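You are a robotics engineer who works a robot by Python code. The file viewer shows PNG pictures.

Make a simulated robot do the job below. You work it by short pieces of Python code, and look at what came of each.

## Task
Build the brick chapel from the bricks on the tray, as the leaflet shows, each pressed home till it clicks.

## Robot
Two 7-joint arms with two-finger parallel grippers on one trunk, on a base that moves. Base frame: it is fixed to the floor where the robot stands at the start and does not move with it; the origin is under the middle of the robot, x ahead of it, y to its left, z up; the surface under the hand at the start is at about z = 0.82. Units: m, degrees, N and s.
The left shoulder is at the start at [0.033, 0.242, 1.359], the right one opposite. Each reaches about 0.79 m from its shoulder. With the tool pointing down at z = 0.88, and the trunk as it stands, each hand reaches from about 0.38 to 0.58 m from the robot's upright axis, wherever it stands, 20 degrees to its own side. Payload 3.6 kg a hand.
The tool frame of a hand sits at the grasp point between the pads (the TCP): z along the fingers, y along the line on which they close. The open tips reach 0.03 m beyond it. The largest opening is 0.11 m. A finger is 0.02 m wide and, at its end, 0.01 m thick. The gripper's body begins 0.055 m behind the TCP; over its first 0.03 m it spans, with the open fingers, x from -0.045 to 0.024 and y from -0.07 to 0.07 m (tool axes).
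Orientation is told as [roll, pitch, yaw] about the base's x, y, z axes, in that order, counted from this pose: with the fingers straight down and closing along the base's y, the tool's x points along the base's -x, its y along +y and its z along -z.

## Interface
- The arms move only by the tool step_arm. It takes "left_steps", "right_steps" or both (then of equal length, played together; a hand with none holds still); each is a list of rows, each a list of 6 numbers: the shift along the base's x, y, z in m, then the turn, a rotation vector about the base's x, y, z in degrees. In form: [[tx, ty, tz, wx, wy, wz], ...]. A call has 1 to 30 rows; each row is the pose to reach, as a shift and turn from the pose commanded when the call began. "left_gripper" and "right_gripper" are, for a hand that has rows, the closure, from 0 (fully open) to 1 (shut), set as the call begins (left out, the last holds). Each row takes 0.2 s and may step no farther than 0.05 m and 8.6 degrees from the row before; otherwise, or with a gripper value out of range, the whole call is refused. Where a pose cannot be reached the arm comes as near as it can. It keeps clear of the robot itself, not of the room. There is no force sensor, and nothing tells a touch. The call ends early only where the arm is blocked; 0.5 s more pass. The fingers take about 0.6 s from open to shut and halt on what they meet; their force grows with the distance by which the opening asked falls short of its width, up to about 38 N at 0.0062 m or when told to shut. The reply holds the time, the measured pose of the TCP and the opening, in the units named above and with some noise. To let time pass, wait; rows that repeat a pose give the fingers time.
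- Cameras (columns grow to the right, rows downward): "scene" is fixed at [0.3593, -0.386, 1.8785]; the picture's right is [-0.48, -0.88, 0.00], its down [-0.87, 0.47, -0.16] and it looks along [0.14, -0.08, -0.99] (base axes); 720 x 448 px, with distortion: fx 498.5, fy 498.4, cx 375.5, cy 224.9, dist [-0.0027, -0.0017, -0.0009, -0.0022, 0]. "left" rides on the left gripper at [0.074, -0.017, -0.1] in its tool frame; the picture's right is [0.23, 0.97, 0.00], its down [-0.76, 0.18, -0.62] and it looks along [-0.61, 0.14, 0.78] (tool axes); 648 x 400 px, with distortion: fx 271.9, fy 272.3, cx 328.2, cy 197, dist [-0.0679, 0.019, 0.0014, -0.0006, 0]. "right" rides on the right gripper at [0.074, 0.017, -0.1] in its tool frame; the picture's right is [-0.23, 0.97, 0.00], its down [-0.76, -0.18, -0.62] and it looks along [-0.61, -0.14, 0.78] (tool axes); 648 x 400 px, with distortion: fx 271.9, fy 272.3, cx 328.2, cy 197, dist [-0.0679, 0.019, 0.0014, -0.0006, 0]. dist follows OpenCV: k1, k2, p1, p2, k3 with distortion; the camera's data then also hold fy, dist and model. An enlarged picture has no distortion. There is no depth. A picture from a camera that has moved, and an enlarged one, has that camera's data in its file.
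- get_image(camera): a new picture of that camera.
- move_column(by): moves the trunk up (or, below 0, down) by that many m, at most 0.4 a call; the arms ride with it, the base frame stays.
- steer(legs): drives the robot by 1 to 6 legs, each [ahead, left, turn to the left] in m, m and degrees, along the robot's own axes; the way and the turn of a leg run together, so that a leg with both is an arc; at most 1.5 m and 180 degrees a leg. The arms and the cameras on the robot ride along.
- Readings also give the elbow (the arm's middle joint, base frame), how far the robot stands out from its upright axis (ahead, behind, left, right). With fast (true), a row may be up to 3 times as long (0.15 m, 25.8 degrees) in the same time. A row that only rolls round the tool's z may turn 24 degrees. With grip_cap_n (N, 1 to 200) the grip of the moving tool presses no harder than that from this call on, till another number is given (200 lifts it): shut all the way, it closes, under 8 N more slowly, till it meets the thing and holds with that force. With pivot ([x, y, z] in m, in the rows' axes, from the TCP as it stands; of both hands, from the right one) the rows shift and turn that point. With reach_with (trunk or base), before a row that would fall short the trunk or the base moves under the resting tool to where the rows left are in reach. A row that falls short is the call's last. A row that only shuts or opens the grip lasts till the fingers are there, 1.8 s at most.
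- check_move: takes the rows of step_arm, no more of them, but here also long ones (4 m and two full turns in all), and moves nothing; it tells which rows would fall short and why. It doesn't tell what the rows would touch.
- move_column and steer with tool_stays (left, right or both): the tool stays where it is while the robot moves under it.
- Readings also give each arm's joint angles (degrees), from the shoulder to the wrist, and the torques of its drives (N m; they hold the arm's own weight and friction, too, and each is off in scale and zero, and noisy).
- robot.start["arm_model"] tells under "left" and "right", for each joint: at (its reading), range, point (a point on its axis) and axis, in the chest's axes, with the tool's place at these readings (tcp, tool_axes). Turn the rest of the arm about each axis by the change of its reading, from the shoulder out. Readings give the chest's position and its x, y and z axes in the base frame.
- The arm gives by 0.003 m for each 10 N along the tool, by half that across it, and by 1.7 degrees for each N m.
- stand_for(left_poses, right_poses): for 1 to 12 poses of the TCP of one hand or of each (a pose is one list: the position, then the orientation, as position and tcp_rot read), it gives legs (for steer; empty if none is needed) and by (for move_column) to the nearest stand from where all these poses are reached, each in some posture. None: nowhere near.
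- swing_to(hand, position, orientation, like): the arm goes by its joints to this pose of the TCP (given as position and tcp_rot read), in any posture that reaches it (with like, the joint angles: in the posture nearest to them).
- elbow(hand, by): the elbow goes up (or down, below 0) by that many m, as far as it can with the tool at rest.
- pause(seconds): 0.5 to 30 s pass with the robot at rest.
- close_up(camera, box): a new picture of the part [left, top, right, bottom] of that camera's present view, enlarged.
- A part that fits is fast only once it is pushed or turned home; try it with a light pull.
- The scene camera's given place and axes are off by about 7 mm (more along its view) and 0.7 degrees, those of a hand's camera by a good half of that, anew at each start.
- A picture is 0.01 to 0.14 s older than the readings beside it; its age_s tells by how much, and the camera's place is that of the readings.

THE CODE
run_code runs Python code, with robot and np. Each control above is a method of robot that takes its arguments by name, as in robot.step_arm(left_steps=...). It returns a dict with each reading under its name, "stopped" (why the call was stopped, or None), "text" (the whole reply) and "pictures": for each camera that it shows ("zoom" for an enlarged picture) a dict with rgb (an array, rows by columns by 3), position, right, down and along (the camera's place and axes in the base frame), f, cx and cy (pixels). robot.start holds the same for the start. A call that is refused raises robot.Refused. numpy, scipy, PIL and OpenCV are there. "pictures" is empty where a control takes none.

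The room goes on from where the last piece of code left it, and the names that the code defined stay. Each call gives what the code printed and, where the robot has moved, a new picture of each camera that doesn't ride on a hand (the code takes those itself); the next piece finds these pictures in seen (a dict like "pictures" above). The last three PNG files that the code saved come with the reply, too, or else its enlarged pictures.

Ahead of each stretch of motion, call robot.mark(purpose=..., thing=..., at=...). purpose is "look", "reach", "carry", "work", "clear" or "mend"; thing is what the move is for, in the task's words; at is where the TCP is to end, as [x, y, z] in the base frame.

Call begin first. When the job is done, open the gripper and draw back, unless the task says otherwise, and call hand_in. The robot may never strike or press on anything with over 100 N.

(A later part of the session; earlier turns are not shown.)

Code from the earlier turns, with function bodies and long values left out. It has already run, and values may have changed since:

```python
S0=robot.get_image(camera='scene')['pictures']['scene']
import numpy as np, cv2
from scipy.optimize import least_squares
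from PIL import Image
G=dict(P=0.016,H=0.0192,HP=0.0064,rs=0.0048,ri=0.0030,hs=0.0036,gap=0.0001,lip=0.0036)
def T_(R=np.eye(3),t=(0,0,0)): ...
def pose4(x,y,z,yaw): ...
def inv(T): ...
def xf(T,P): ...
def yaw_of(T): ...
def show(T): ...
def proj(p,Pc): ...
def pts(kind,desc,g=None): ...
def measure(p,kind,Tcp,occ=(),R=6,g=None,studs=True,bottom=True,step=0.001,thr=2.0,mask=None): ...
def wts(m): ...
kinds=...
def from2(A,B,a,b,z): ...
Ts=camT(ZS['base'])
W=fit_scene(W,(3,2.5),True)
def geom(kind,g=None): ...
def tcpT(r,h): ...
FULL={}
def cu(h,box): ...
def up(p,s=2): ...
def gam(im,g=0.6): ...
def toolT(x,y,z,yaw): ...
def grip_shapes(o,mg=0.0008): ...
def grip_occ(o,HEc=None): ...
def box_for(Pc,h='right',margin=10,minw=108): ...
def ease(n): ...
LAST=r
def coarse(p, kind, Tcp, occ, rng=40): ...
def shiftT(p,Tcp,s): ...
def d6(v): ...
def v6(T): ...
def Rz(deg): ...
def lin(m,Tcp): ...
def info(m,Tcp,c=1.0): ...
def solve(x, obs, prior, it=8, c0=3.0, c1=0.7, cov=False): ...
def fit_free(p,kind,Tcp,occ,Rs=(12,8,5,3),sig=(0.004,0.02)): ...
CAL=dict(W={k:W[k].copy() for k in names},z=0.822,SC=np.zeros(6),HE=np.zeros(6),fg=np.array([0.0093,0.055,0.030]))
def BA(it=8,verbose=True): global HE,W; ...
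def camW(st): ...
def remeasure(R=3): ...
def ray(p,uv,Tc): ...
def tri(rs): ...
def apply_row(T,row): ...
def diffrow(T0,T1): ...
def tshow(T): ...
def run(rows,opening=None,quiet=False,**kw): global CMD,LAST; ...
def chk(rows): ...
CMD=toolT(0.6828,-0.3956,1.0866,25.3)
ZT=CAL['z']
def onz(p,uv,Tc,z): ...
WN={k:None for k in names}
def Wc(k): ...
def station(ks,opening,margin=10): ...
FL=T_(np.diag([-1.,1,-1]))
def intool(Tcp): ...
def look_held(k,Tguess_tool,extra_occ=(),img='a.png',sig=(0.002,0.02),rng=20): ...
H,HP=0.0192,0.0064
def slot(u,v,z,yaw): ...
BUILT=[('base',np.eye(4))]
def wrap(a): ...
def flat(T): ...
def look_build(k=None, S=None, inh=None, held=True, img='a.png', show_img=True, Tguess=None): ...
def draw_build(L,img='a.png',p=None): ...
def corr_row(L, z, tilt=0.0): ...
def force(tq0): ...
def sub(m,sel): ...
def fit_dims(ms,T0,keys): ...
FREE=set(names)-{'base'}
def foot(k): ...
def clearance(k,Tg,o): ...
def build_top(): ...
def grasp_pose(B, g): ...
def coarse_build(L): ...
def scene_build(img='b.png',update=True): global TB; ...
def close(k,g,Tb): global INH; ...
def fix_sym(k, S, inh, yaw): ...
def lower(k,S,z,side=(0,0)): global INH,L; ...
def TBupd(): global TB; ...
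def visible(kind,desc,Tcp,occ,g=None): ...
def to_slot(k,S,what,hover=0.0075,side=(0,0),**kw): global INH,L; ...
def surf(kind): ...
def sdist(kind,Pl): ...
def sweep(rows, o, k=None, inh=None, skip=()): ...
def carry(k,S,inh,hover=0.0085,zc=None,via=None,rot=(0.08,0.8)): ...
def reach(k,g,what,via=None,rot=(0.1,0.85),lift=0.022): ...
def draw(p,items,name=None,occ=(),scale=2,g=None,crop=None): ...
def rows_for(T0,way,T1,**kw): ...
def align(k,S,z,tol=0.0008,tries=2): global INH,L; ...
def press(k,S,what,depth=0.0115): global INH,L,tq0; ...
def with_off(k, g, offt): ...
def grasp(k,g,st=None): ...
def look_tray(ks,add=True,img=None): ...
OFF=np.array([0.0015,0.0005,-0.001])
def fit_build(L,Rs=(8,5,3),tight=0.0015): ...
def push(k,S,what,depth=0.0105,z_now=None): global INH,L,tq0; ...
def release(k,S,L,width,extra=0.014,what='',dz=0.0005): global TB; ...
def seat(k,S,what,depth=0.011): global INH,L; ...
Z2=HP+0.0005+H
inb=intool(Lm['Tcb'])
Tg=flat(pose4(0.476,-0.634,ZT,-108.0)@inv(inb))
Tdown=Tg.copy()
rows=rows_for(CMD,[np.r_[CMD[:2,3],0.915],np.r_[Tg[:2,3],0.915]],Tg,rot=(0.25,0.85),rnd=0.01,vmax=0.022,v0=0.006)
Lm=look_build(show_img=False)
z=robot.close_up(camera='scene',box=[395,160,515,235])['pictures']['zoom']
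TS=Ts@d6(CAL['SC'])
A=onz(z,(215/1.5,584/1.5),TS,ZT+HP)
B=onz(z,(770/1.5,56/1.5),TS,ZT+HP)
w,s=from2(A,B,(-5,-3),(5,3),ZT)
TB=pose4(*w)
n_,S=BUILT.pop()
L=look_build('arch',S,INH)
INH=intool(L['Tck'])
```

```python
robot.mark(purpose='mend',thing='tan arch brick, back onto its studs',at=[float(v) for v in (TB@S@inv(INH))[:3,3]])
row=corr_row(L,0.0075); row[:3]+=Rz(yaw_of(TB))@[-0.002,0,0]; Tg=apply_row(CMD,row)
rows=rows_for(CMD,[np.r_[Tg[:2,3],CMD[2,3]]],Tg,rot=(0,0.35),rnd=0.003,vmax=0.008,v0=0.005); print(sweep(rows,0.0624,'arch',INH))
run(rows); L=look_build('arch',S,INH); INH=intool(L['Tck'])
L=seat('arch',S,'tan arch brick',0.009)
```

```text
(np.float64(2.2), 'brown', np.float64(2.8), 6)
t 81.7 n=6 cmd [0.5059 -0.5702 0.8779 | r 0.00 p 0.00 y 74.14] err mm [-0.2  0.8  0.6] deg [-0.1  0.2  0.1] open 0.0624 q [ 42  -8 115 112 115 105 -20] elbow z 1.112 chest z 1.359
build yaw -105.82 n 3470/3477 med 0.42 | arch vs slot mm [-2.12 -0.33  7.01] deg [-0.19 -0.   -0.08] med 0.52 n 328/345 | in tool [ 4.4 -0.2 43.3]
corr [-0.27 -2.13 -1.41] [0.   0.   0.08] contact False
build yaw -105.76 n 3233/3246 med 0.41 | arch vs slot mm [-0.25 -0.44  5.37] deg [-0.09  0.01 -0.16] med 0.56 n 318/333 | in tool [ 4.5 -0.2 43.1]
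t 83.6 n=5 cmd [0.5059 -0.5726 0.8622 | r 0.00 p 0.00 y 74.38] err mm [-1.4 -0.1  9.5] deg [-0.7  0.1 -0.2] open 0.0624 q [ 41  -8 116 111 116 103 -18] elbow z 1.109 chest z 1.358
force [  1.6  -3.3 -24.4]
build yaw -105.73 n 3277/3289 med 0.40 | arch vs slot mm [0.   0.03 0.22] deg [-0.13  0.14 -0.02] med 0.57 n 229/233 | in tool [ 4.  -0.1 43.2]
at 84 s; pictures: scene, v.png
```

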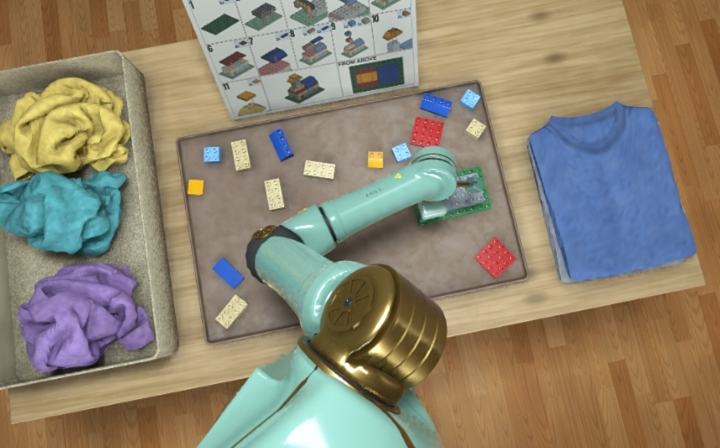

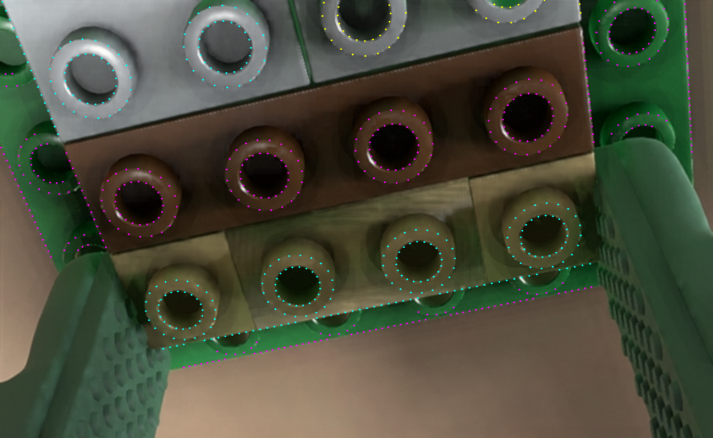

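```python
def release(k,S,L,width,extra=0.014,what='',dz=0.0005,lift=None):
    global TB
    Sx=S.copy(); Sx[2,3]+=dz; top=max(build_top(),xf(TB@Sx,[0,0,geom(kinds[k])['h']+0.0045])[2])
    h=max(top+0.014+0.030-L['neutral'],0.02) if lift is None else lift
    robot.mark(purpose='clear',thing=what,at=[float(CMD[0,3]),float(CMD[1,3]),float(L['neutral']+h)])
    run([[0,0,L['neutral']-CMD[2,3]-0.0005,0,0,0]],quiet=True)
    Tt=tcpT(LAST,'right'); TB=Tt@intool(L['Tcb']); TB=pose4(TB[0,3],TB[1,3],ZT,yaw_of(TB))
    run([[0,0,h*f,0,0,0] for f in (0,0.15,0.6,0.92,1)],opening=width+extra)
    L2=look_build(k,S,held=False,Tguess=L['rel']); TB=L2['Tc']@L2['Tcb']; TB=pose4(TB[0,3],TB[1,3],ZT,yaw_of(TB))
    assert L2['good'] and abs(L2['e'][2]-dz)<0.0009
    BUILT.append((k,Sx)); FREE.discard(k); return L2
def reach(k,g,what,via=None,rot=(0.0,0.85)):
    Tg=grasp_pose(pose4(*Wc(k)),g); Tg[:3,3]+=[0.001,0.0005,0]; print('clearance',clearance(k,Tg,g['o']))
    at=[float(v) for v in Tg[:3,3]]; m=geom(kinds[k]); Tg[2,3]=ZT+m['h']+(0.0041 if len(m['S']) else 0)+0.007+0.030
    z1=max(ZT+0.0235+0.025+0.03,CMD[2,3]-0.01); d=Tg[:2,3]-CMD[:2,3]
    way=[np.r_[CMD[:2,3]+d*min(0.3,0.06/np.linalg.norm(d)),CMD[2,3]+0.008]]+(via or [])+[np.r_[Tg[:2,3],z1]]
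    rows=rows_for(CMD,way,Tg,rot=rot,rnd=0.022); sw=[sweep(rows,o) for o in (g['o'],LAST['right_opening'])]; print('sweep',[(float(s[0]),s[1]) for s in sw])
    if min(s[0] for s in sw)<3 or not chk(rows): raise RuntimeError('path')
    robot.mark(purpose='reach',thing=what,at=at)
    run(rows,opening=g['o'])
    return look_tray([k],add=True)
L2=release('arch',S,L,0.0635,0.016,'tan arch brick (step 3)')
def scene_part(k,guess=None,rng=12):
    TS=Ts@d6(CAL['SC']); w=np.array(Wc(k) if guess is None else guess,float); c=proj(S0,xf(inv(TS),w[:3]+[0,0,0.01]))
    p=robot.close_up(camera='scene',box=[float(c[0]-60),float(c[1]-37.5),float(c[0]+60),float(c[1]+37.5)])['pictures']['zoom']
    f=lambda x:inv(TS)@pose4(x[0],x[1],ZT,np.degrees(x[2])); x=np.array([w[0],w[1],np.radians(w[3])]); x0=x.copy()
    for R in (rng,6,4,3):
        m=measure(p,kinds[k],f(x),R=R); x=solve(x,[(m,f,[0,1,2])],lambda x:(x-x0)/[0.01,0.01,0.2],5,R/2,0.7)
    w2=np.array([x[0],x[1],ZT,np.degrees(x[2])]); print(k,w2,'moved mm',((w2-Wc(k))[:2]*1000).round(1),'deg %.1f'%wrap(w2[3]-Wc(k)[3]),'med %.2f found %.2f'%(m['med'],len(m['uv'])/m['ntot'])); return w2,m['med'],p
z=robot.close_up(camera='scene',box=[385,80,505,155])['pictures']['zoom']; Image.fromarray(z['rgb']).save('a.png')
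```

```text
t 85.8 n=5 cmd [0.5059 -0.5726 0.8970 | r 0.00 p 0.00 y 74.38] err mm [-2.9  0.3  3.6] deg [-0.2  0.1  0. ] open 0.0793 q [ 43  -8 114 116 111 109 -24] elbow z 1.113 chest z 1.359
build yaw -105.74 n 4746/4779 med 0.41 | arch vs slot mm [ 0.26 -0.03  0.62] deg [-0.13  0.07  0.01] med 0.46 n 281/286 | in tool [ 4.2 -0.7 70.1]
at 86 s; pictures: scene, v.png, a.png
```

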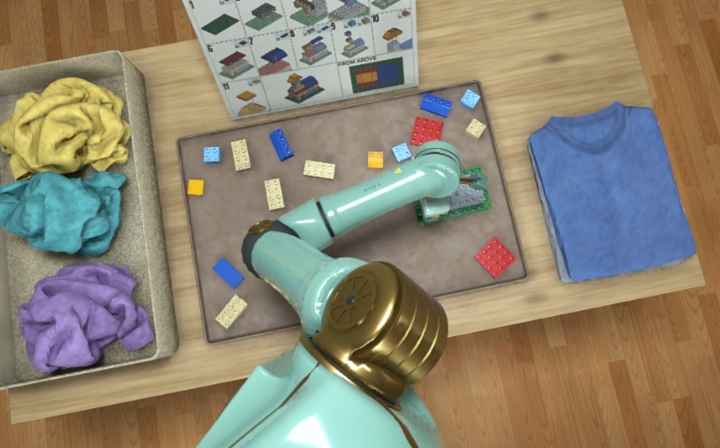

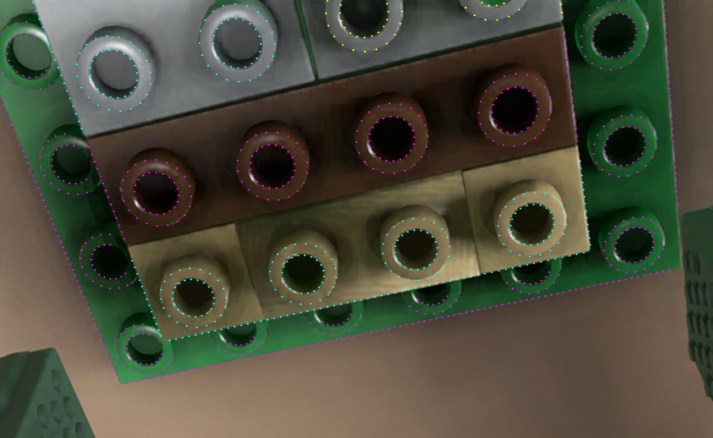

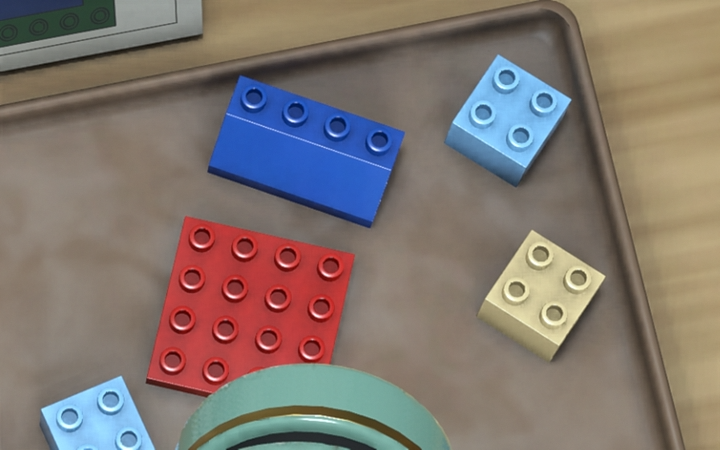

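```python
TS=Ts@d6(CAL['SC'])
w,s=from2(onz(z,(201,237),TS,ZT+0.0105),onz(z,(312,347),TS,ZT+0.0105),(-1.5,1.5),(1.5,-1.5),ZT); WN['redA']=scene_part('redA',w,6)[0]
w,s=from2(onz(z,(540,255),TS,ZT+0.0233),onz(z,(554,314),TS,ZT+0.0233),(-.5,.5),(.5,-.5),ZT); WN['tan22']=scene_part('tan22',w,6)[0]
for k in ('lbM','slR','lbR','osR'):
    w2,md,_=scene_part(k)
    if k=='lbM': WN[k]=w2
g=dict(ax='Q',yaw=84,tip=0.008,o=0.048,tolz=0.002,tolx=0.002)
st=reach('lbM',g,'light blue 2x2 brick (step 4)')
Tb=grasp('lbM',g,st); close('lbM',g,Tb)
S=fix_sym('lbM',slot(5.5,3.5,Z2,0),INH,72)
OFF=np.array([0.0012,0.0,-0.001])
L=to_slot('lbM',S,'light blue 2x2 brick (step 4)',hover=0.0075)
```

```text
redA [   0.6395   -0.6614    0.8227 -119.2257] moved mm [56.3 -1.2] deg 39.3 med 1.53 found 0.46
tan22 [   0.5885   -0.7517    0.8227 -152.5297] moved mm [ 49.3 -18.2] deg 7.0 med 0.30 found 0.99
lbM [  0.6189  -0.5846   0.8227 -95.5709] moved mm [ 0.2 -0.1] deg -0.0 med 0.21 found 1.00
slR [   0.6776   -0.7043    0.8227 -138.727 ] moved mm [0.1 0.1] deg -0.0 med 0.32 found 1.00
lbR [   0.6523   -0.775     0.8227 -152.0523] moved mm [ 0.1 -0.1] deg 0.1 med 0.28 found 1.00
osR [   0.6324   -0.5285    0.8227 -119.9954] moved mm [-0.   0.1] deg -0.0 med 0.25 found 1.00
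clearance {'redA': 26.7, 'osR': 27.3, 'base': 39.5}
sweep [(10.7, 'lbM'), (15.1, 'arch')]
t 87.7 n=7 cmd [0.6199 -0.5841 0.8830 | r 0.00 p 0.00 y 84.43] err mm [-1.6  1.4 -0.1] deg [-0.1  0.3 -0.1] open 0.0484 q [ 45  -2 103  96 107 101 -13] elbow z 1.127 chest z 1.359
lbM med 0.27 found 0.99 off expected mm [-1.1  2.1  0.7] yaw 0.07
go [  0.9  -0.2 -22.9] [0.   0.   0.19]
lbM med 0.58 found 1.00 off expected mm [-0.9  0.9  1.3] yaw 0.06
before closing [0.0028 0.0007 -0.0380 | r -0.04 p -0.47 y 179.67] tips above bottom 8.0
trim [-2.8  0.7 -0. ]
t 89.3 n=1 cmd [0.6205 -0.5816 0.8601 | r 0.00 p 0.00 y 84.29] err mm [-2.1 -2.1  0.3] deg [-0.2  0.   0.1] open 0.0484 q [ 43  -2 104  92 110  97  -9] elbow z 1.116 chest z 1.359
t 90.3 n=1 cmd [0.6205 -0.5816 0.8601 | r 0.00 p 0.00 y 84.29] err mm [-1.6 -2.4  1.4] deg [-0.2  0.   0. ] open 0.0303 q [ 43  -2 104  92 110  97  -9] elbow z 1.119 chest z 1.359
held lbM shift [-1 -3] med 0.29 found 0.99 [-0.0000 0.0000 -0.0385 | r -0.20 p 0.11 y -179.79]
tips above bottom 8.5
sweep (np.float64(3.4), 'grayN', np.float64(9.8), 8)
t 92.3 n=8 cmd [0.5004 -0.6505 0.8938 | r 0.00 p 0.00 y 74.05] err mm [-3.9  0.5  1.3] deg [-0.1 -0.2 -0.2] open 0.0303 q [ 38   6 116 104 109 111 -28] elbow z 1.105 chest z 1.359
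build yaw -105.68 n 2768/2788 med 0.49 | lbM vs slot mm [ 0.18 -1.9   8.1 ] deg [-0.42  0.03 -0.15] med 0.31 n 345/346 | in tool [ 0.2  0.  38.3]
at 92 s; pictures: scene, v.png
```

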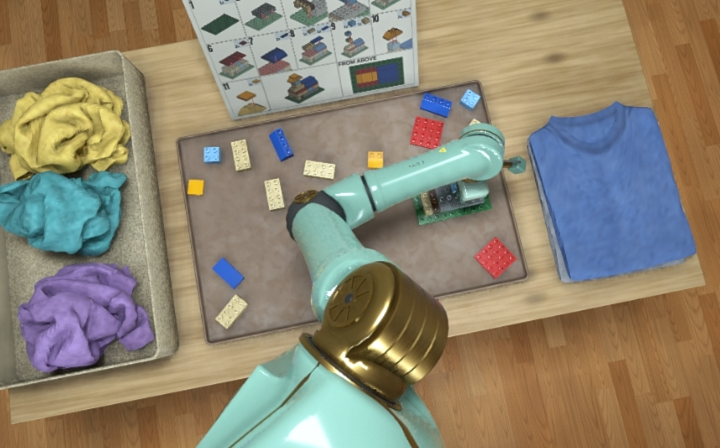

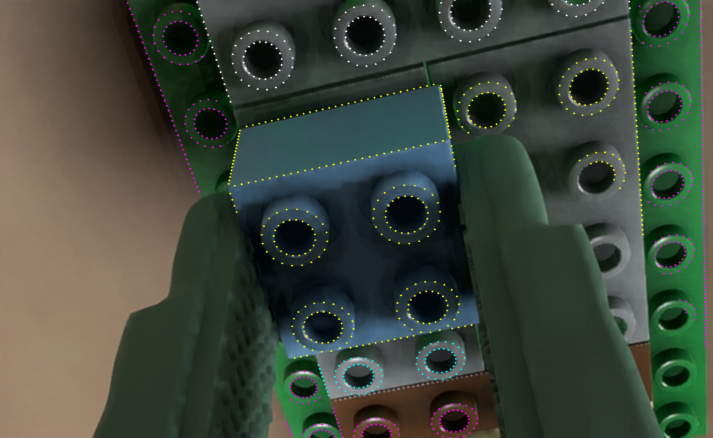

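```python
L=seat('lbM',S,'light blue 2x2 brick',0.010)
```

```text
corr [ 1.88 -0.34 -2.5 ] [0.   0.   0.15] contact False
build yaw -105.75 n 2597/2619 med 0.48 | lbM vs slot mm [0.4  1.22 5.24] deg [-0.28 -0.01 -0.23] med 0.28 n 343/346 | in tool [ 0.2  0.  38.3]
corr [-1.07  0.71 -0.04] [0.   0.   0.23] contact False
build yaw -105.72 n 2585/2605 med 0.47 | lbM vs slot mm [0.65 0.29 5.4 ] deg [-0.27 -0.01  0.24] med 0.28 n 344/346 | in tool [ 0.2  0.  38.3]
corr [-0.1  0.7 -2.8] [ 0.    0.   -0.24] contact 1
build yaw -105.66 n 2605/2623 med 0.50 | lbM vs slot mm [-0.2   0.48  4.73] deg [-0.32 -0.05  0.25] med 0.32 n 344/346 | in tool [ 0.2  0.  38.3]
corr [-0.52 -0.07  0.8 ] [ 0.    0.   -0.25] contact 2
build yaw -105.72 n 2556/2576 med 0.49 | lbM vs slot mm [ 0.32 -0.23  3.94] deg [-0.35 -0.03 -0.53] med 0.40 n 334/334 | in tool [ 0.1 -0.1 38.4]
corr [ 0.31  0.24 -0.  ] [0.   0.   0.53] contact 3
build yaw -105.56 n 2524/2545 med 0.48 | lbM vs slot mm [ 0.35 -0.24  3.94] deg [-0.23 -0.12 -0.13] med 0.42 n 334/334 | in tool [ 0.1 -0.1 38.4]
Traceback (most recent call last):
  File "code62", line 2, in <module>
    L=seat('lbM',S,'light blue 2x2 brick',0.010)
  File "code53", line 24, in seat
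    raise RuntimeError('not seated')
RuntimeError: not seated
at 96 s; pictures: scene, v.png
```

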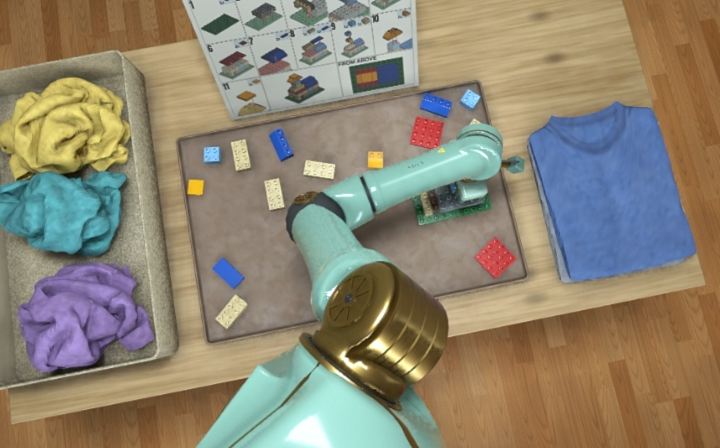

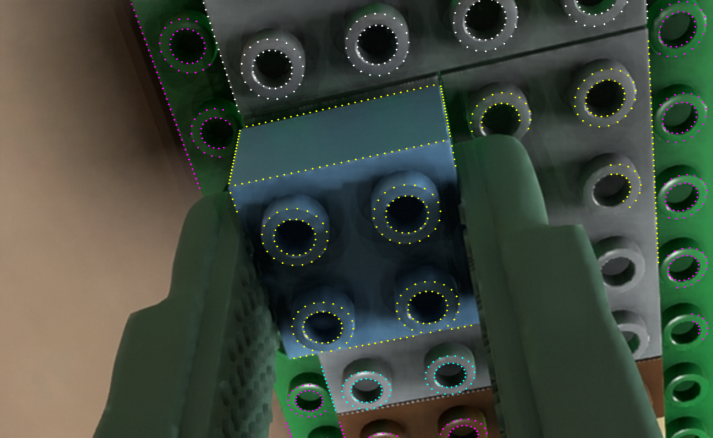

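```python
def scale_test(L):
    obs=[o[0] for o in L['obs']]; Td=dict(L['built']); k=L['k']; pics=L['pics']; pid={id(p):i for i,p in enumerate(pics)}
    def f(x):
        x=x-1e-3; out=[]
        for m in obs:
            T=L['Tck']@d6(x[6:12]) if m['name']==k else L['Tcb']@d6(x[:6])@T_(t=(0,0,0 if m['name']=='base' else x[14]))@Td[m['name']]
            c=np.array([323.5,198.5]); uv=c+(proj(m['p'],xf(T,m['P']))-c)*(1+x[12:14])
            out.append(((uv-m['uv'])*m['n']).sum(1)*wts(m))
        return np.concatenate(out)
    s=least_squares(f,np.full(15,1e-3),loss='cauchy',f_scale=0.5,x_scale=1e-3,max_nfev=25); x=s.x-1e-3
    e=diffrow(L['S'],inv(L['Tcb']@d6(x[:6]))@L['Tck']@d6(x[6:12]))
    print('scale',x[12:14],'layer dz mm %.2f'%(x[14]*1000),'med before %.3f after %.3f'%(np.median(abs(f(np.full(15,1e-3)))),np.median(abs(s.fun))),'e',(e[:3]*1000).round(2),e[3:].round(2),[p['rgb'].shape[:2] for p in pics])
scale_test(L); scale_test(L2)
```

```text
scale [ 0.0044 -0.0003] layer dz mm 0.09 med before 0.292 after 0.221 e [ 0.29 -0.23  4.24] [-0.34 -0.16  0.02] [(398, 648), (398, 648), (398, 648)]
scale [ 0.0001 -0.0012] layer dz mm -0.01 med before 0.242 after 0.233 e [-0.11 -0.01  0.57] [-0.08  1.23 -0.  ] [(398, 648), (398, 648), (398, 648), (398, 648), (398, 648)]
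at 96 s; pictures: none, as the robot has not moved
```

```python
def K_(p): return np.array([[p['f'],0,p['cx']],[0,p['f'],p['cy']],[0,0,1.]])
ref=cu('right',[190,20,470,193]); gr=lambda p:cv2.GaussianBlur(np.sqrt(p['rgb'].astype(np.float32).mean(-1)+4),(0,0),1.0)
for box in ([200,30,430,172],[230,40,460,182],[250,90,420,195],[255,85,415,184],[260,60,368,127],[300,50,440,136]):
    p=cu('right',box); M=(K_(ref)@inv(K_(p)))[:2].astype(np.float32); M0=M.copy()
    cc,M=cv2.findTransformECC(gr(p),gr(ref),M,cv2.MOTION_AFFINE,(3,100,1e-7),None,1)
    c=np.array([323.5,198.5,1]); print(box,p['rgb'].shape,p['f'],p['cx'],p['cy'],'cc %.4f'%cc,'scale',(np.diag(M)/np.diag(M0)-1).round(4),'centre shift px(ref)',(M@c-M0@c).round(2))
```

```text
[200, 30, 430, 172] (398, 648, 3) 728.4 360.9 464.6 cc 0.9946 scale [-0.     -0.0005] centre shift px(ref) [0.02 0.03]
[230, 40, 460, 182] (398, 648, 3) 730.5 275.9 437.9 cc 0.9939 scale [ 0.    -0.001] centre shift px(ref) [-0.02  0.05]
[250, 90, 420, 195] (398, 648, 3) 1010.9 297.5 405.1 cc 0.9783 scale [ 0.0004 -0.0004] centre shift px(ref) [-0.11  0.09]
[255, 85, 415, 184] (398, 648, 3) 1069.1 296.0 448.6 cc 0.9736 scale [ 0.0004 -0.0006] centre shift px(ref) [-0.1   0.06]
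[260, 60, 368, 127] (398, 648, 3) 1552.3 406.8 798.9 cc 0.9440 scale [ 0.0016 -0.0027] centre shift px(ref) [-0.1   0.23]
[300, 50, 440, 136] (398, 648, 3) 1196.7 133.3 667.2 cc 0.9636 scale [-0.0007 -0.0026] centre shift px(ref) [0.02 0.11]
at 96 s; pictures: 526_zoom.png, 527_zoom.png, 528_zoom.png
```

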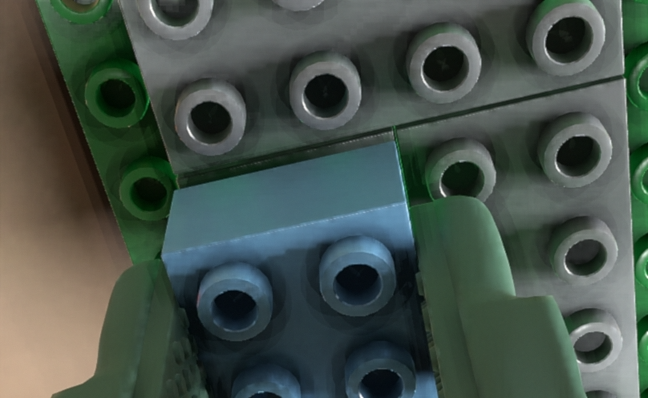

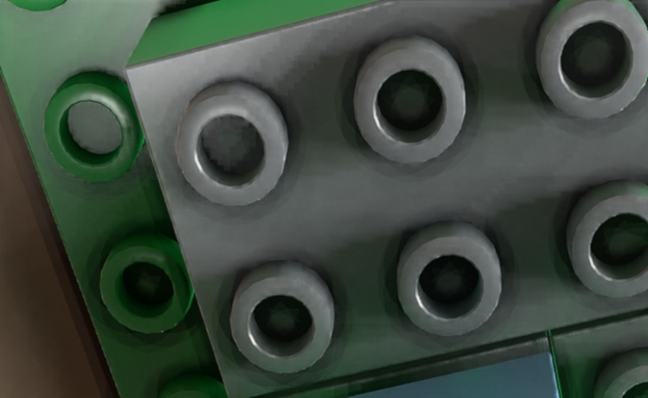

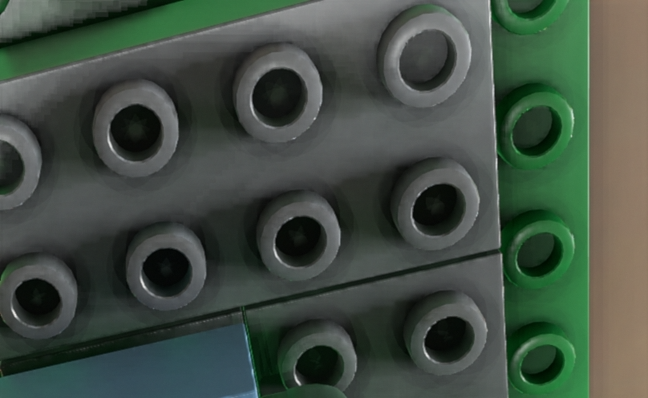

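```python
def free_test(L,intr=True,dims=()):
    obs=[o[0] for o in L['obs']]; Td=dict(L['built']); k=L['k']; Td[k]=L['rel']; ns=[n for n in Td if n!='base' and any(m['name']==n for m in obs)]; ix={n:10+len(dims)+4*i for i,n in enumerate(ns)}
    def f(x):
        x=x-1e-3; out=[]; g=dict(G); g.update({d:G[d]+x[10+i] for i,d in enumerate(dims)})
        for m in obs:
            n=m['name']; T=L['Tcb']@d6(x[:6])
            if n!='base': j=ix[n]; T=T@T_(t=x[j:j+3])@Td[n]@pose4(0,0,0,np.degrees(x[j+3]))
            Pc=xf(T,pts(m['kind'],m['desc'],g)[0] if dims else m['P']); xy=Pc[:,:2]/Pc[:,2:]
            if intr: xy=xy*(1+x[6:8])+x[8:10]
            p=m['p']; uv=xy*p['f']+[p['cx'],p['cy']]
            out.append(((uv-m['uv'])*m['n']).sum(1)*wts(m))
        return np.r_[np.concatenate(out),x[6:10]/0.01]
    N=10+len(dims)+4*len(ns); s=least_squares(f,np.full(N,1e-3),loss='cauchy',f_scale=0.4,x_scale=1e-3,max_nfev=15); x=s.x-1e-3
    print('intr',x[6:10],{d:round((G[d]+x[10+i])*1000,2) for i,d in enumerate(dims)},'med %.3f'%np.median(abs(s.fun)))
    for n in ns:
        T=T_(t=x[ix[n]:ix[n]+3])@Td[n]; print('   ',n,'u,v off',(((T[:2,3]+0.004)%0.008-0.004)*1000).round(2),'z %.2f'%((T[2,3]-HP)*1000))
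for LL in (L2,L):
    free_test(LL,False); free_test(LL,True,('hs','rs','ri','gap'))
```

```text
intr [0. 0. 0. 0.] {} med 0.209
    grayN u,v off [ 0.06 -0.02] z 0.47
    grayF u,v off [0.17 0.13] z 0.77
    brown u,v off [0.31 0.02] z 0.91
    arch u,v off [ 0.36 -0.01] z 0.65
intr [-0.0151 -0.047  -0.0005  0.0237] {'hs': np.float64(5.39), 'rs': np.float64(4.65), 'ri': np.float64(2.97), 'gap': np.float64(-0.03)} med 0.200
    grayN u,v off [-1.05  0.31] z 0.82
    grayF u,v off [-1.02  0.46] z 0.71
    brown u,v off [-0.98  0.39] z 0.90
    arch u,v off [-1.    0.37] z 0.49
intr [0. 0. 0. 0.] {} med 0.219
    grayN u,v off [ 1.26 -0.19] z 2.07
    grayF u,v off [ 0.28 -0.1 ] z 0.93
    grayL u,v off [ 0.11 -0.1 ] z 0.51
    brown u,v off [ 0.98 -0.05] z 1.39
    lbM u,v off [ 0.57 -0.38] z 23.94
intr [-0.0013 -0.0092  0.0012  0.0039] {'hs': np.float64(4.08), 'rs': np.float64(4.63), 'ri': np.float64(2.91), 'gap': np.float64(0.33)} med 0.185
    grayN u,v off [ 0.8 -0.1] z 1.88
    grayF u,v off [ 0.1  -0.01] z 1.04
    grayL u,v off [-0.04 -0.04] z 0.60
    brown u,v off [0.46 0.06] z 1.19
    lbM u,v off [ 0.42 -0.34] z 24.39
at 96 s; pictures: none, as the robot has not moved
```

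```python
_fit_build=fit_build
def fit_build(L,**kw):
    _fit_build(L,**kw)
    if L['k']:
        T=L['Tck'].copy(); c=xf(T,[0,0,geom(kinds[L['k']])['h']]); T[:3,3]+=0.0004*c/np.linalg.norm(c); L['e']=diffrow(L['S'],inv(L['Tcb'])@T)
L=push('lbM',S,'light blue 2x2 brick',0.0095,0.0035)
```

```text
t 96.9 n=4 cmd [0.5009 -0.6493 0.8763 | r 0.00 p 0.00 y 74.47] err mm [-2.1 -1.5 10.2] deg [-0.1 -0.1 -0.1] open 0.0303 q [ 38   6 116 102 111 109 -26] elbow z 1.100 chest z 1.359
force [  0.8  -4.2 -24.5]
build yaw -105.54 n 2469/2484 med 0.52 | lbM vs slot mm [ 0.25 -0.12  0.1 ] deg [-0.27  0.02  0.03] med 0.27 n 289/289 | in tool [ 0.1 -0.  38.4]
at 97 s; pictures: scene, v.png
```

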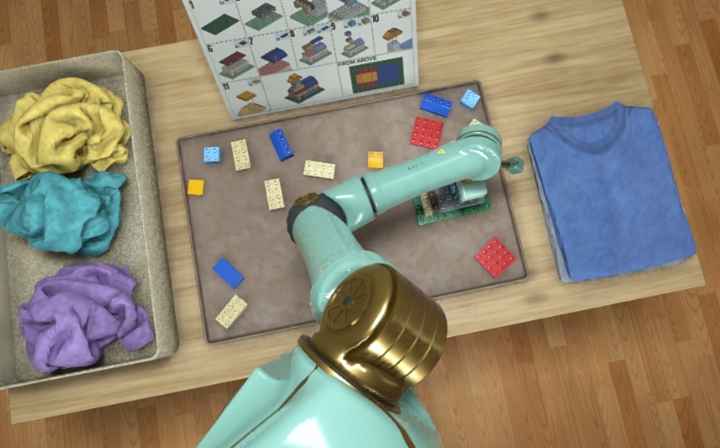

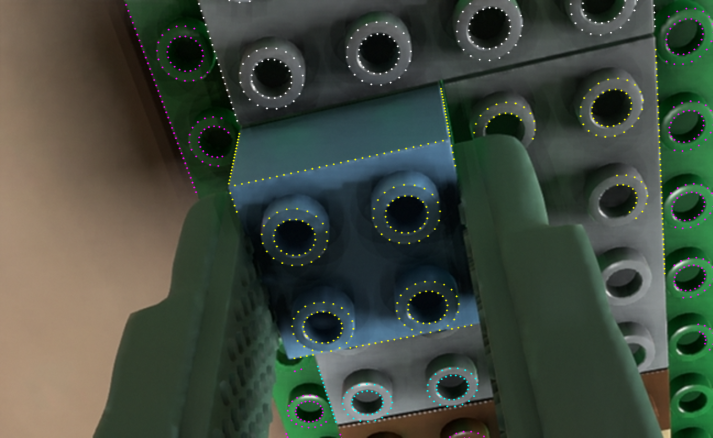

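```python
VIEWS=[L2,L]
L2=release('lbM',S,L,0.0315,0.014,'light blue 2x2 brick (step 4)',dz=0.0003); VIEWS.append(L2)
for y in (-26,64):
    Tg=grasp_pose(pose4(*W['lbL']),dict(ax='Q',yaw=y,tip=0.008)); Tp=toolT(0.47,-0.64,0.895,-16)
    r1=rows_for(CMD,[Tg[:3,3]+[0,0,0.05]],Tg); way=[Tg[:3,3]+[0,0,0.06],Tp[:3,3]+[0,0,0.04]]
    r2=[diffrow(CMD,T) for T in (toolT(*way[0],y),toolT(*way[1],-16),Tp)]
    print(y,len(r1),chk(list(r1)+r2))
```

```text
t 99.2 n=5 cmd [0.5009 -0.6493 0.9163 | r 0.00 p 0.00 y 74.47] err mm [-0.8  0.1  0.7] deg [-0.2  0.1 -0.1] open 0.0455 q [ 40   6 115 108 105 115 -32] elbow z 1.112 chest z 1.359
build yaw -105.53 n 3402/3417 med 0.46 | lbM vs slot mm [ 0.37 -0.14  0.54] deg [-0.31  0.07  0.09] med 0.24 n 395/402 | in tool [ 0.4 -0.3 68.4]
CHECK: right hand would fall short: row 15, 16, 17, 18, 20 (row 15: joint 7 at its end (1 is at the shoulder); short by 0.005 m and 1.0 degrees; another posture of the arm reaches the last pose; with reach_with the robot looks for a place from which the rows are in reach)
-26 18 False
64 17 True
at 99 s; pictures: scene, v.png
```

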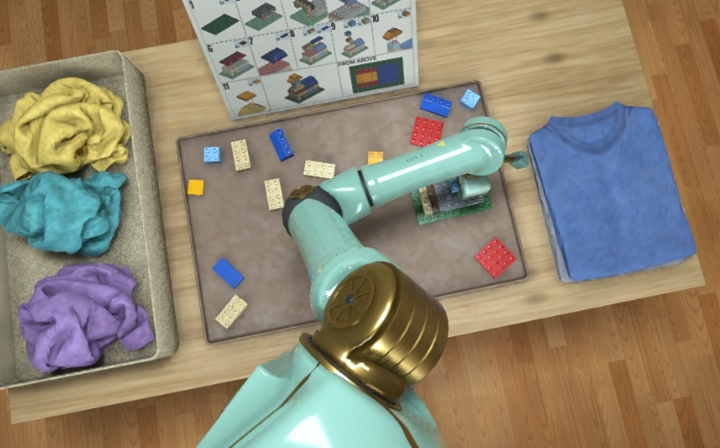

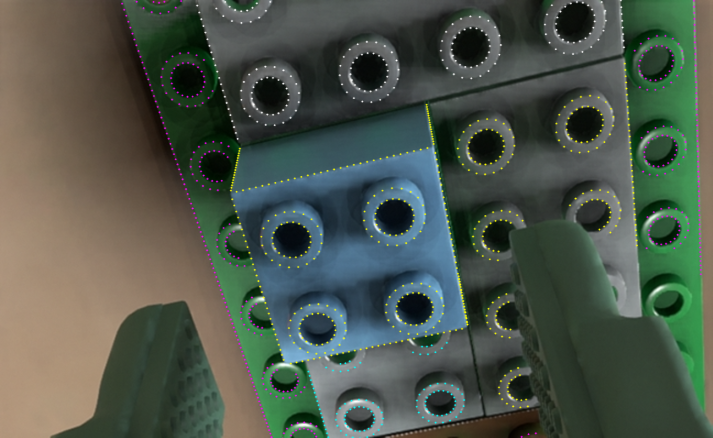

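```python
def seat(k,S,what,depth=0.011):
    global L,INH
    contact=0
    for i in range(5):
        assert L['good']; e=L['e']; err=np.hypot(e[0],e[1])+abs(np.radians(e[5]))*0.010
        if contact and e[2]<0.0038 and err<0.001: return push(k,S,what,depth)
        if not contact and err<0.0006 and e[2]<0.0066: return press(k,S,what,depth)
        if contact: row=corr_row(L,e[2]+0.0006*(contact==1)); contact+=1; row[:2]*=1.2
        elif err<0.0015: row=corr_row(L,0.0024); contact=1
        else: row=corr_row(L,min(0.0054,max(e[2]-0.0003,0.005)))
        if abs(row[5])<0.3: row[5]=0
        print('corr',(row[:3]*1000).round(2),row[3:].round(2),'contact',contact)
        rows=[row*[0.7,0.7,0.35,0.7,0.7,0.7],row*[1,1,0.75,1,1,1],row] if np.linalg.norm(row[:3])>0.0035 else [row*[1,1,0.4,1,1,1],row]
        run(rows,quiet=True); TBupd(); L=look_build(k,S,INH); INH=intool(L['Tck'])
    raise RuntimeError('not seated')
g=dict(ax='Q',yaw=64,tip=0.008,o=0.048,tolz=0.002,tolx=0.003)
st=reach('lbL',g,'second light blue 2x2 brick (step 4)')
_=scene_build(None)
z=robot.close_up(camera='scene',box=[385,80,505,155])['pictures']['zoom']
w,s=from2(onz(z,(201,237),TS,ZT+0.0105),onz(z,(312,347),TS,ZT+0.0105),(-1.5,1.5),(1.5,-1.5),ZT); print(w,s); WN['redA']=scene_part('redA',w,10)[0]
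Tb=grasp('lbL',g,st); close('lbL',g,Tb)
S=fix_sym('lbL',slot(5.5,1.5,Z2,0),INH,-16)
OFF=np.array([0.002,0.0,-0.001])
L=to_slot('lbL',S,'second light blue 2x2 brick (step 4)',hover=0.0078,side=(0,-0.003))
```

```text
clearance {'rim(outer)': 19.3, 'otile': 21.2, 'tanA': 32.7}
sweep [(11.0, 'lbL'), (9.7, 'lbL')]
t 102.7 n=16 cmd [0.8103 -0.2252 0.8830 | r 0.00 p 0.00 y 64.03] err mm [-4.7 -0.  -0.7] deg [-0.2  0.1  0.2] open 0.0483 q [ 70 -17 109  50  73  67  86] elbow z 1.232 chest z 1.359
lbL med 0.37 found 1.00 off expected mm [-0.5  1.7 -0.3] yaw 0.14
scene: plate [0.4894 -0.6313 0.8227 | r 0.00 p 0.00 y -105.52] med [np.float64(0.55), np.float64(0.39), np.float64(0.39), np.float64(0.28), np.float64(0.64), np.float64(0.35), np.float64(0.29)]
[   0.6394   -0.662     0.8227 -120.1139] 0.8474000391732711
redA [   0.639    -0.6609    0.8227 -119.2158] moved mm [-0.5  0.5] deg 0.0 med 1.32 found 0.48
go [  2.5   0.8 -22.4] [ 0.    0.   -0.03]
lbL med 0.30 found 1.00 off expected mm [-0.9  0.2 -0.3] yaw 0.12
before closing [-0.0005 0.0030 -0.0384 | r 0.04 p 0.18 y 179.99] tips above bottom 8.4
trim [0.5 3.  0.4]
t 104.5 n=1 cmd [0.8099 -0.2236 0.8602 | r 0.00 p 0.00 y 63.99] err mm [-2.4  0.4  1.1] deg [-0.1  0.   0.2] open 0.0483 q [ 66 -13 108  41  72  66  92] elbow z 1.214 chest z 1.359
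t 105.3 n=1 cmd [0.8099 -0.2236 0.8602 | r 0.00 p 0.00 y 63.99] err mm [-2.2  0.4  1. ] deg [-0.2  0.1  0.2] open 0.0305 q [ 66 -13 107  41  72  66  92] elbow z 1.213 chest z 1.359
held lbL shift [-2 -2] med 0.27 found 0.99 [-0.0005 -0.0001 -0.0377 | r -0.06 p 0.27 y -179.96]
tips above bottom 7.7
sweep (np.float64(2.9), 'lbM', np.float64(16.8), 19)
t 109.4 n=19 cmd [0.4696 -0.6417 0.8933 | r 0.00 p 0.00 y -15.56] err mm [-0.8 -0.2 -0.5] deg [-0.  -0.1 -0. ] open 0.0305 q [ 58  20 136 108 106  88  47] elbow z 1.183 chest z 1.360
build yaw -105.60 n 4476/4527 med 0.55 | lbL vs slot mm [-0.53 -2.98  7.81] deg [ 0.34 -0.03 -0.02] med 0.37 n 335/337 | in tool [ 0.6 -0.1 37.9]
at 109 s; pictures: scene, v.png
```

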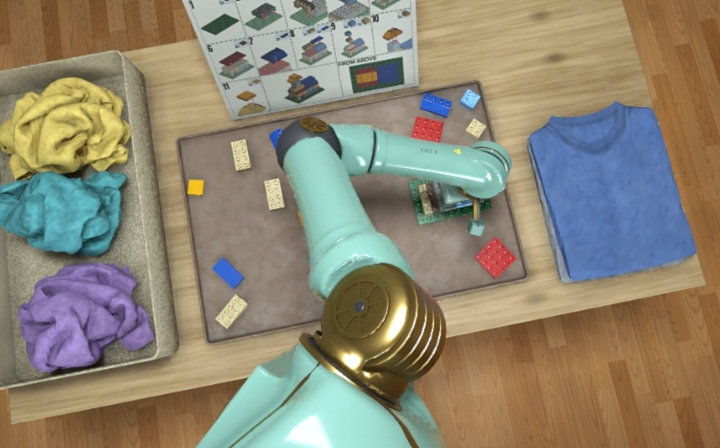

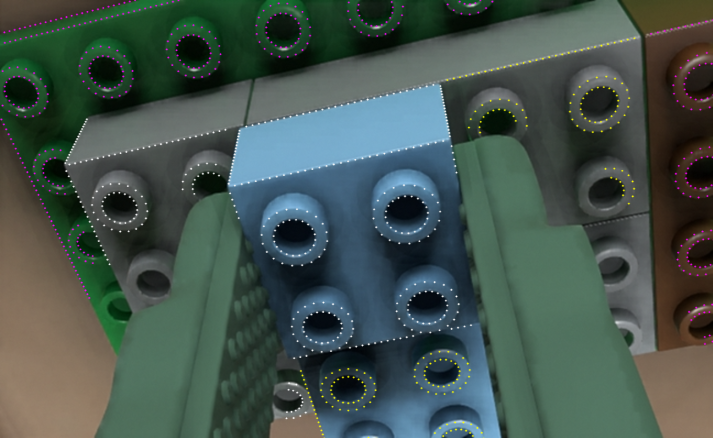

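```python
w,s=from2(onz(z,(201,237),TS,ZT+0.0105),onz(z,(312,347),TS,ZT+0.0105),(-1.5,1.5),(1.5,-0.5),ZT); print(w,s); WN['redA']=w
VIEWS.append(L)
NOM={n:T.copy() for n,T in BUILT}
def multi(views,update=True):
    global BUILT
    Td=dict(BUILT); ns=[n for n in Td if n!='base']; nv=len(views); ix={n:6*nv+4*i for i,n in enumerate(ns)}; obs=[]
    PT=lambda x,n:Td[n] if n=='base' else T_(t=x[ix[n]:ix[n]+3])@Td[n]@pose4(0,0,0,np.degrees(x[ix[n]+3]))
    for v,V in enumerate(views):
        for o in V['obs']:
            m=o[0]; n=m['name']
            if n not in Td or (n==V['k'] and V['held']): continue
            obs.append((m,lambda x,v=v,V=V,n=n:V['Tcb']@d6(x[6*v:6*v+6])@PT(x,n),list(range(6*v,6*v+6))+([] if n=='base' else list(range(ix[n],ix[n]+4)))))
    N=6*nv+4*len(ns); sg=np.r_[np.full(6*nv,0.01),np.tile([0.0005,0.0005,0.001,0.005],len(ns))]
    x,C=solve(np.zeros(N),obs,lambda x:x/sg,5,1.5,0.7,True); sd=np.sqrt(np.diag(C))
    for n in ns:
        T=PT(x,n); print('  %6s u,v off %s z %.2f (sd %.2f) yaw %.2f'%(n,(((T[:2,3]+0.004)%0.008-0.004)*1000).round(2),(T[2,3]-HP)*1000,sd[ix[n]+2]*1000,(yaw_of(T)+45)%90-45))
    print('med',np.average([o[0]['med'] for o in obs],weights=[len(o[0]['uv']) for o in obs]))
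    if update: BUILT=[(n,PT(x,n)) for n,_ in BUILT]
multi(VIEWS)
L['built']=list(BUILT); fit_build(L)
```

```text
[   0.6334   -0.6567    0.8227 -131.4238] 0.997132923591646
   grayN u,v off [ 0.04 -0.01] z 0.25 (sd 0.06) yaw -0.03
   grayF u,v off [0.27 0.01] z 1.11 (sd 0.04) yaw -0.05
   grayL u,v off [ 0.07 -0.03] z 0.50 (sd 0.05) yaw -0.11
   brown u,v off [ 0.23 -0.01] z 0.69 (sd 0.05) yaw -0.09
    arch u,v off [0.25 0.  ] z 0.46 (sd 0.07) yaw -0.04
     lbM u,v off [ 0.19 -0.09] z 19.55 (sd 0.05) yaw 0.02
med 0.3968367881370062
build yaw -105.50 n 4723/4783 med 0.39 | lbL vs slot mm [-0.43 -3.03  7.71] deg [-0.12  0.14 -0.07] med 0.38 n 334/335 | in tool [ 0.7 -0.1 37.8]
at 109 s; pictures: none, as the robot has not moved
```

```python
ims=[]
for uvz in ([0.032,-0.032,0.018],[-0.032,-0.032,0.018]):
    c=proj(FULL['right'],xf(L['Tcb'],uvz)); p=cu('right',[c[0]-54,c[1]-33,c[0]+54,c[1]+33]); ims.append(gam(p['rgb'],0.7))
Image.fromarray(np.hstack(ims)).save('a.png')
Image.fromarray(gam(VIEWS[2]['pk']['rgb'],0.7)).save('b.png')
for V in VIEWS: print('view'); multi([V],False)
```

```text
view
   grayN u,v off [0.04 0.02] z 0.64 (sd 0.15) yaw 0.05
   grayF u,v off [0.17 0.18] z 0.96 (sd 0.15) yaw 0.26
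   grayL u,v off [ 0.07 -0.03] z 0.50 (sd 1.00) yaw -0.11
   brown u,v off [0.29 0.06] z 1.03 (sd 0.09) yaw -0.03
    arch u,v off [0.31 0.04] z 0.65 (sd 0.13) yaw -0.08
     lbM u,v off [ 0.19 -0.09] z 19.55 (sd 1.00) yaw 0.02
med 0.3922819488410649
view
   grayN u,v off [ 0.53 -0.07] z 0.63 (sd 0.28) yaw -0.09
   grayF u,v off [0.41 0.01] z 1.04 (sd 0.27) yaw 0.06
   grayL u,v off [0.2  0.04] z 0.49 (sd 0.12) yaw -0.15
   brown u,v off [0.62 0.03] z 0.92 (sd 0.37) yaw -0.14
    arch u,v off [0.25 0.  ] z 0.46 (sd 1.00) yaw -0.04
     lbM u,v off [ 0.19 -0.09] z 19.55 (sd 1.00) yaw 0.02
med 0.4202458947588274
view
   grayN u,v off [ 0.51 -0.1 ] z 0.93 (sd 0.34) yaw -0.07
   grayF u,v off [ 0.41 -0.07] z 1.17 (sd 0.22) yaw 0.00
   grayL u,v off [ 0.23 -0.04] z 0.77 (sd 0.14) yaw -0.08
   brown u,v off [0.58 0.01] z 1.12 (sd 0.40) yaw -0.20
    arch u,v off [0.49 0.01] z 0.71 (sd 0.39) yaw -0.15
     lbM u,v off [ 0.59 -0.13] z 20.35 (sd 0.16) yaw 0.02
med 0.3479676652732121
view
   grayN u,v off [ 0.04 -0.01] z 0.25 (sd 1.00) yaw -0.03
   grayF u,v off [-0.1   0.38] z -0.18 (sd 0.28) yaw -0.25
   grayL u,v off [0.15 0.03] z 0.13 (sd 0.16) yaw -0.13
   brown u,v off [ 0.27 -0.53] z 1.38 (sd 0.13) yaw -0.06
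    arch u,v off [ 0.4 -0.5] z 1.05 (sd 0.19) yaw 0.14
     lbM u,v off [ 0.04 -0.34] z 19.78 (sd 0.20) yaw 0.00
med 0.3369738545384378
at 109 s; pictures: a.png, b.png
```

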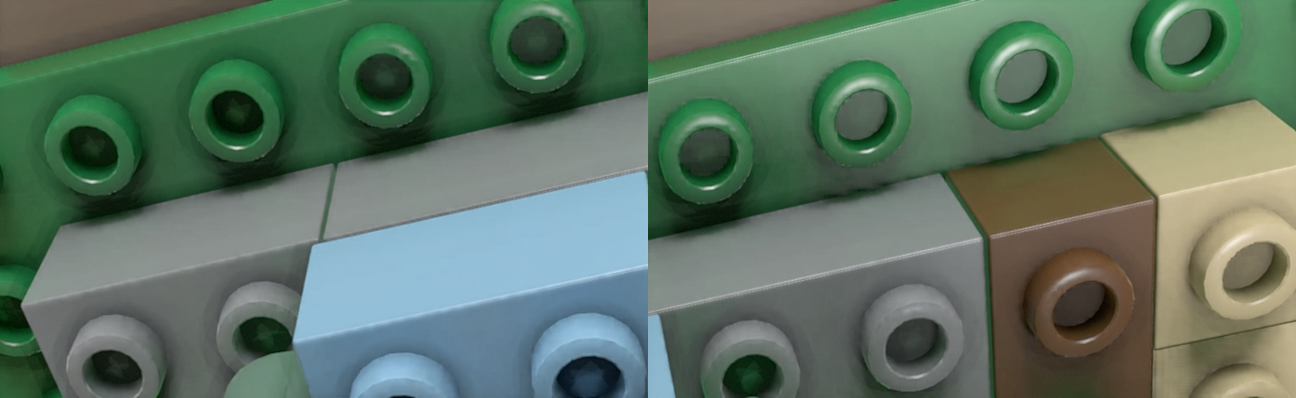

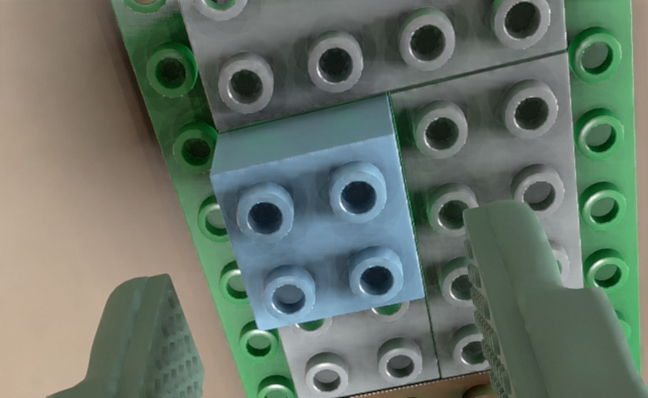

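```python
BUILT=[(n,NOM[n].copy()) for n,_ in BUILT]
def intr_test(views,free,dims=()):
    Td=dict(BUILT); nv=len(views); nm=['fx','fy','cx','cy','k1','sk','z1','z2']; b=6*nv
    ob=[(v,V,o[0]) for v,V in enumerate(views) for o in V['obs'] if o[0]['name'] in Td and not (o[0]['name']==V['k'] and V['held'])]
    def f(x):
        x=x-1e-3; q={n:0. for n in nm}; q.update({n:x[b+i] for i,n in enumerate(free)}); out=[]
        g=dict(G); g.update({d:G[d]+x[b+len(free)+i] for i,d in enumerate(dims)})
        Tv=[V['Tcb']@d6(x[6*v:6*v+6]) for v,V in enumerate(views)]
        for v,V,m in ob:
            n=m['name']; dz=0 if n=='base' else (q['z1'] if Td[n][2,3]<0.02 else q['z1']+q['z2'])
            Pc=xf(Tv[v]@T_(t=(0,0,dz))@Td[n],pts(m['kind'],m['desc'],g)[0] if dims else m['P']); xy=Pc[:,:2]/Pc[:,2:]
            xy=xy*(1+q['k1']*(xy**2).sum(1))[:,None]; xy=xy*[1+q['fx'],1+q['fx']+q['fy']]+[q['cx'],q['cy']]; xy[:,0]+=q['sk']*xy[:,1]
            p=m['p']; out.append(((xy*p['f']+[p['cx'],p['cy']]-m['uv'])*m['n']).sum(1)*wts(m))
        return np.concatenate(out)
    s=least_squares(f,np.full(b+len(free)+len(dims),1e-3),loss='cauchy',f_scale=0.4,x_scale=1e-3,max_nfev=12); x=s.x-1e-3
    print({n:round(float(x[b+i]),5) for i,n in enumerate(free)},{d:round(float(G[d]+x[b+len(free)+i])*1000,2) for i,d in enumerate(dims)},'med %.3f cost %.0f'%(np.median(abs(s.fun)),s.cost)); return x
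intr_test(VIEWS,['z1','z2']); intr_test(VIEWS,['z1','z2','fx']); intr_test(VIEWS,['z1','z2','fx','cx','cy']); intr_test(VIEWS,['z1','z2','fx','fy','cx','cy','k1','sk'])
_=intr_test(VIEWS,['z1','z2','fx','cx','cy'],('hs','rs','ri','gap'))
```

```text
{'z1': -0.00017, 'z2': -0.00041} {} med 0.247 cost 786
{'z1': -0.00017, 'z2': -0.00041, 'fx': 0.00011} {} med 0.247 cost 786
{'z1': -0.00022, 'z2': -0.00041, 'fx': -0.0088, 'cx': -0.00225, 'cy': -0.01167} {} med 0.230 cost 753
{'z1': -1e-05, 'z2': -0.00022, 'fx': -0.00042, 'fy': -0.00429, 'cx': -0.00346, 'cy': 0.00852, 'k1': -0.00852, 'sk': 0.00069} {} med 0.227 cost 744
{'z1': -0.00018, 'z2': -0.0004, 'fx': -0.00704, 'cx': -0.00222, 'cy': -0.01015} {'hs': 4.12, 'rs': 4.65, 'ri': 2.94, 'gap': 0.29} med 0.229 cost 726
at 109 s; pictures: none, as the robot has not moved
```

```python
Z2=HP+H+0.0002
for n,T in BUILT:
    if n!='base': T[2,3]=HP+0.0003 if T[2,3]<0.02 else Z2
S[2,3]=Z2; L['built']=list(BUILT); L['S']=S; fit_build(L); INH=intool(L['Tck'])
L=seat('lbL',S,'second light blue 2x2 brick',0.010)
```

```text
build yaw -105.57 n 4489/4543 med 0.42 | lbL vs slot mm [-0.52 -3.09  7.94] deg [ 0.18 -0.15 -0.09] med 0.36 n 335/336 | in tool [ 0.6 -0.2 37.9]
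corr [ 2.65 -1.24 -2.2 ] [0. 0. 0.] contact 0
build yaw -105.66 n 4661/4717 med 0.42 | lbL vs slot mm [-0.34  0.14  6.52] deg [ 0.4   0.01 -0.03] med 0.29 n 335/337 | in tool [ 0.6 -0.1 37.8]
t 111.8 n=5 cmd [0.4719 -0.6431 0.8750 | r 0.00 p 0.00 y -15.53] err mm [-1.6  0.6 11.3] deg [ 0.1 -0.3 -0.1] open 0.0305 q [ 53  17 134 106 108  92  50] elbow z 1.164 chest z 1.360
force [ -4.9  -4.1 -25.1]
build yaw -105.63 n 4141/4196 med 0.40 | lbL vs slot mm [ 0.09 -0.31  0.33] deg [ 0.26 -0.1  -0.27] med 0.32 n 266/267 | in tool [ 0.6 -0.2 37.9]
at 112 s; pictures: scene, v.png
```

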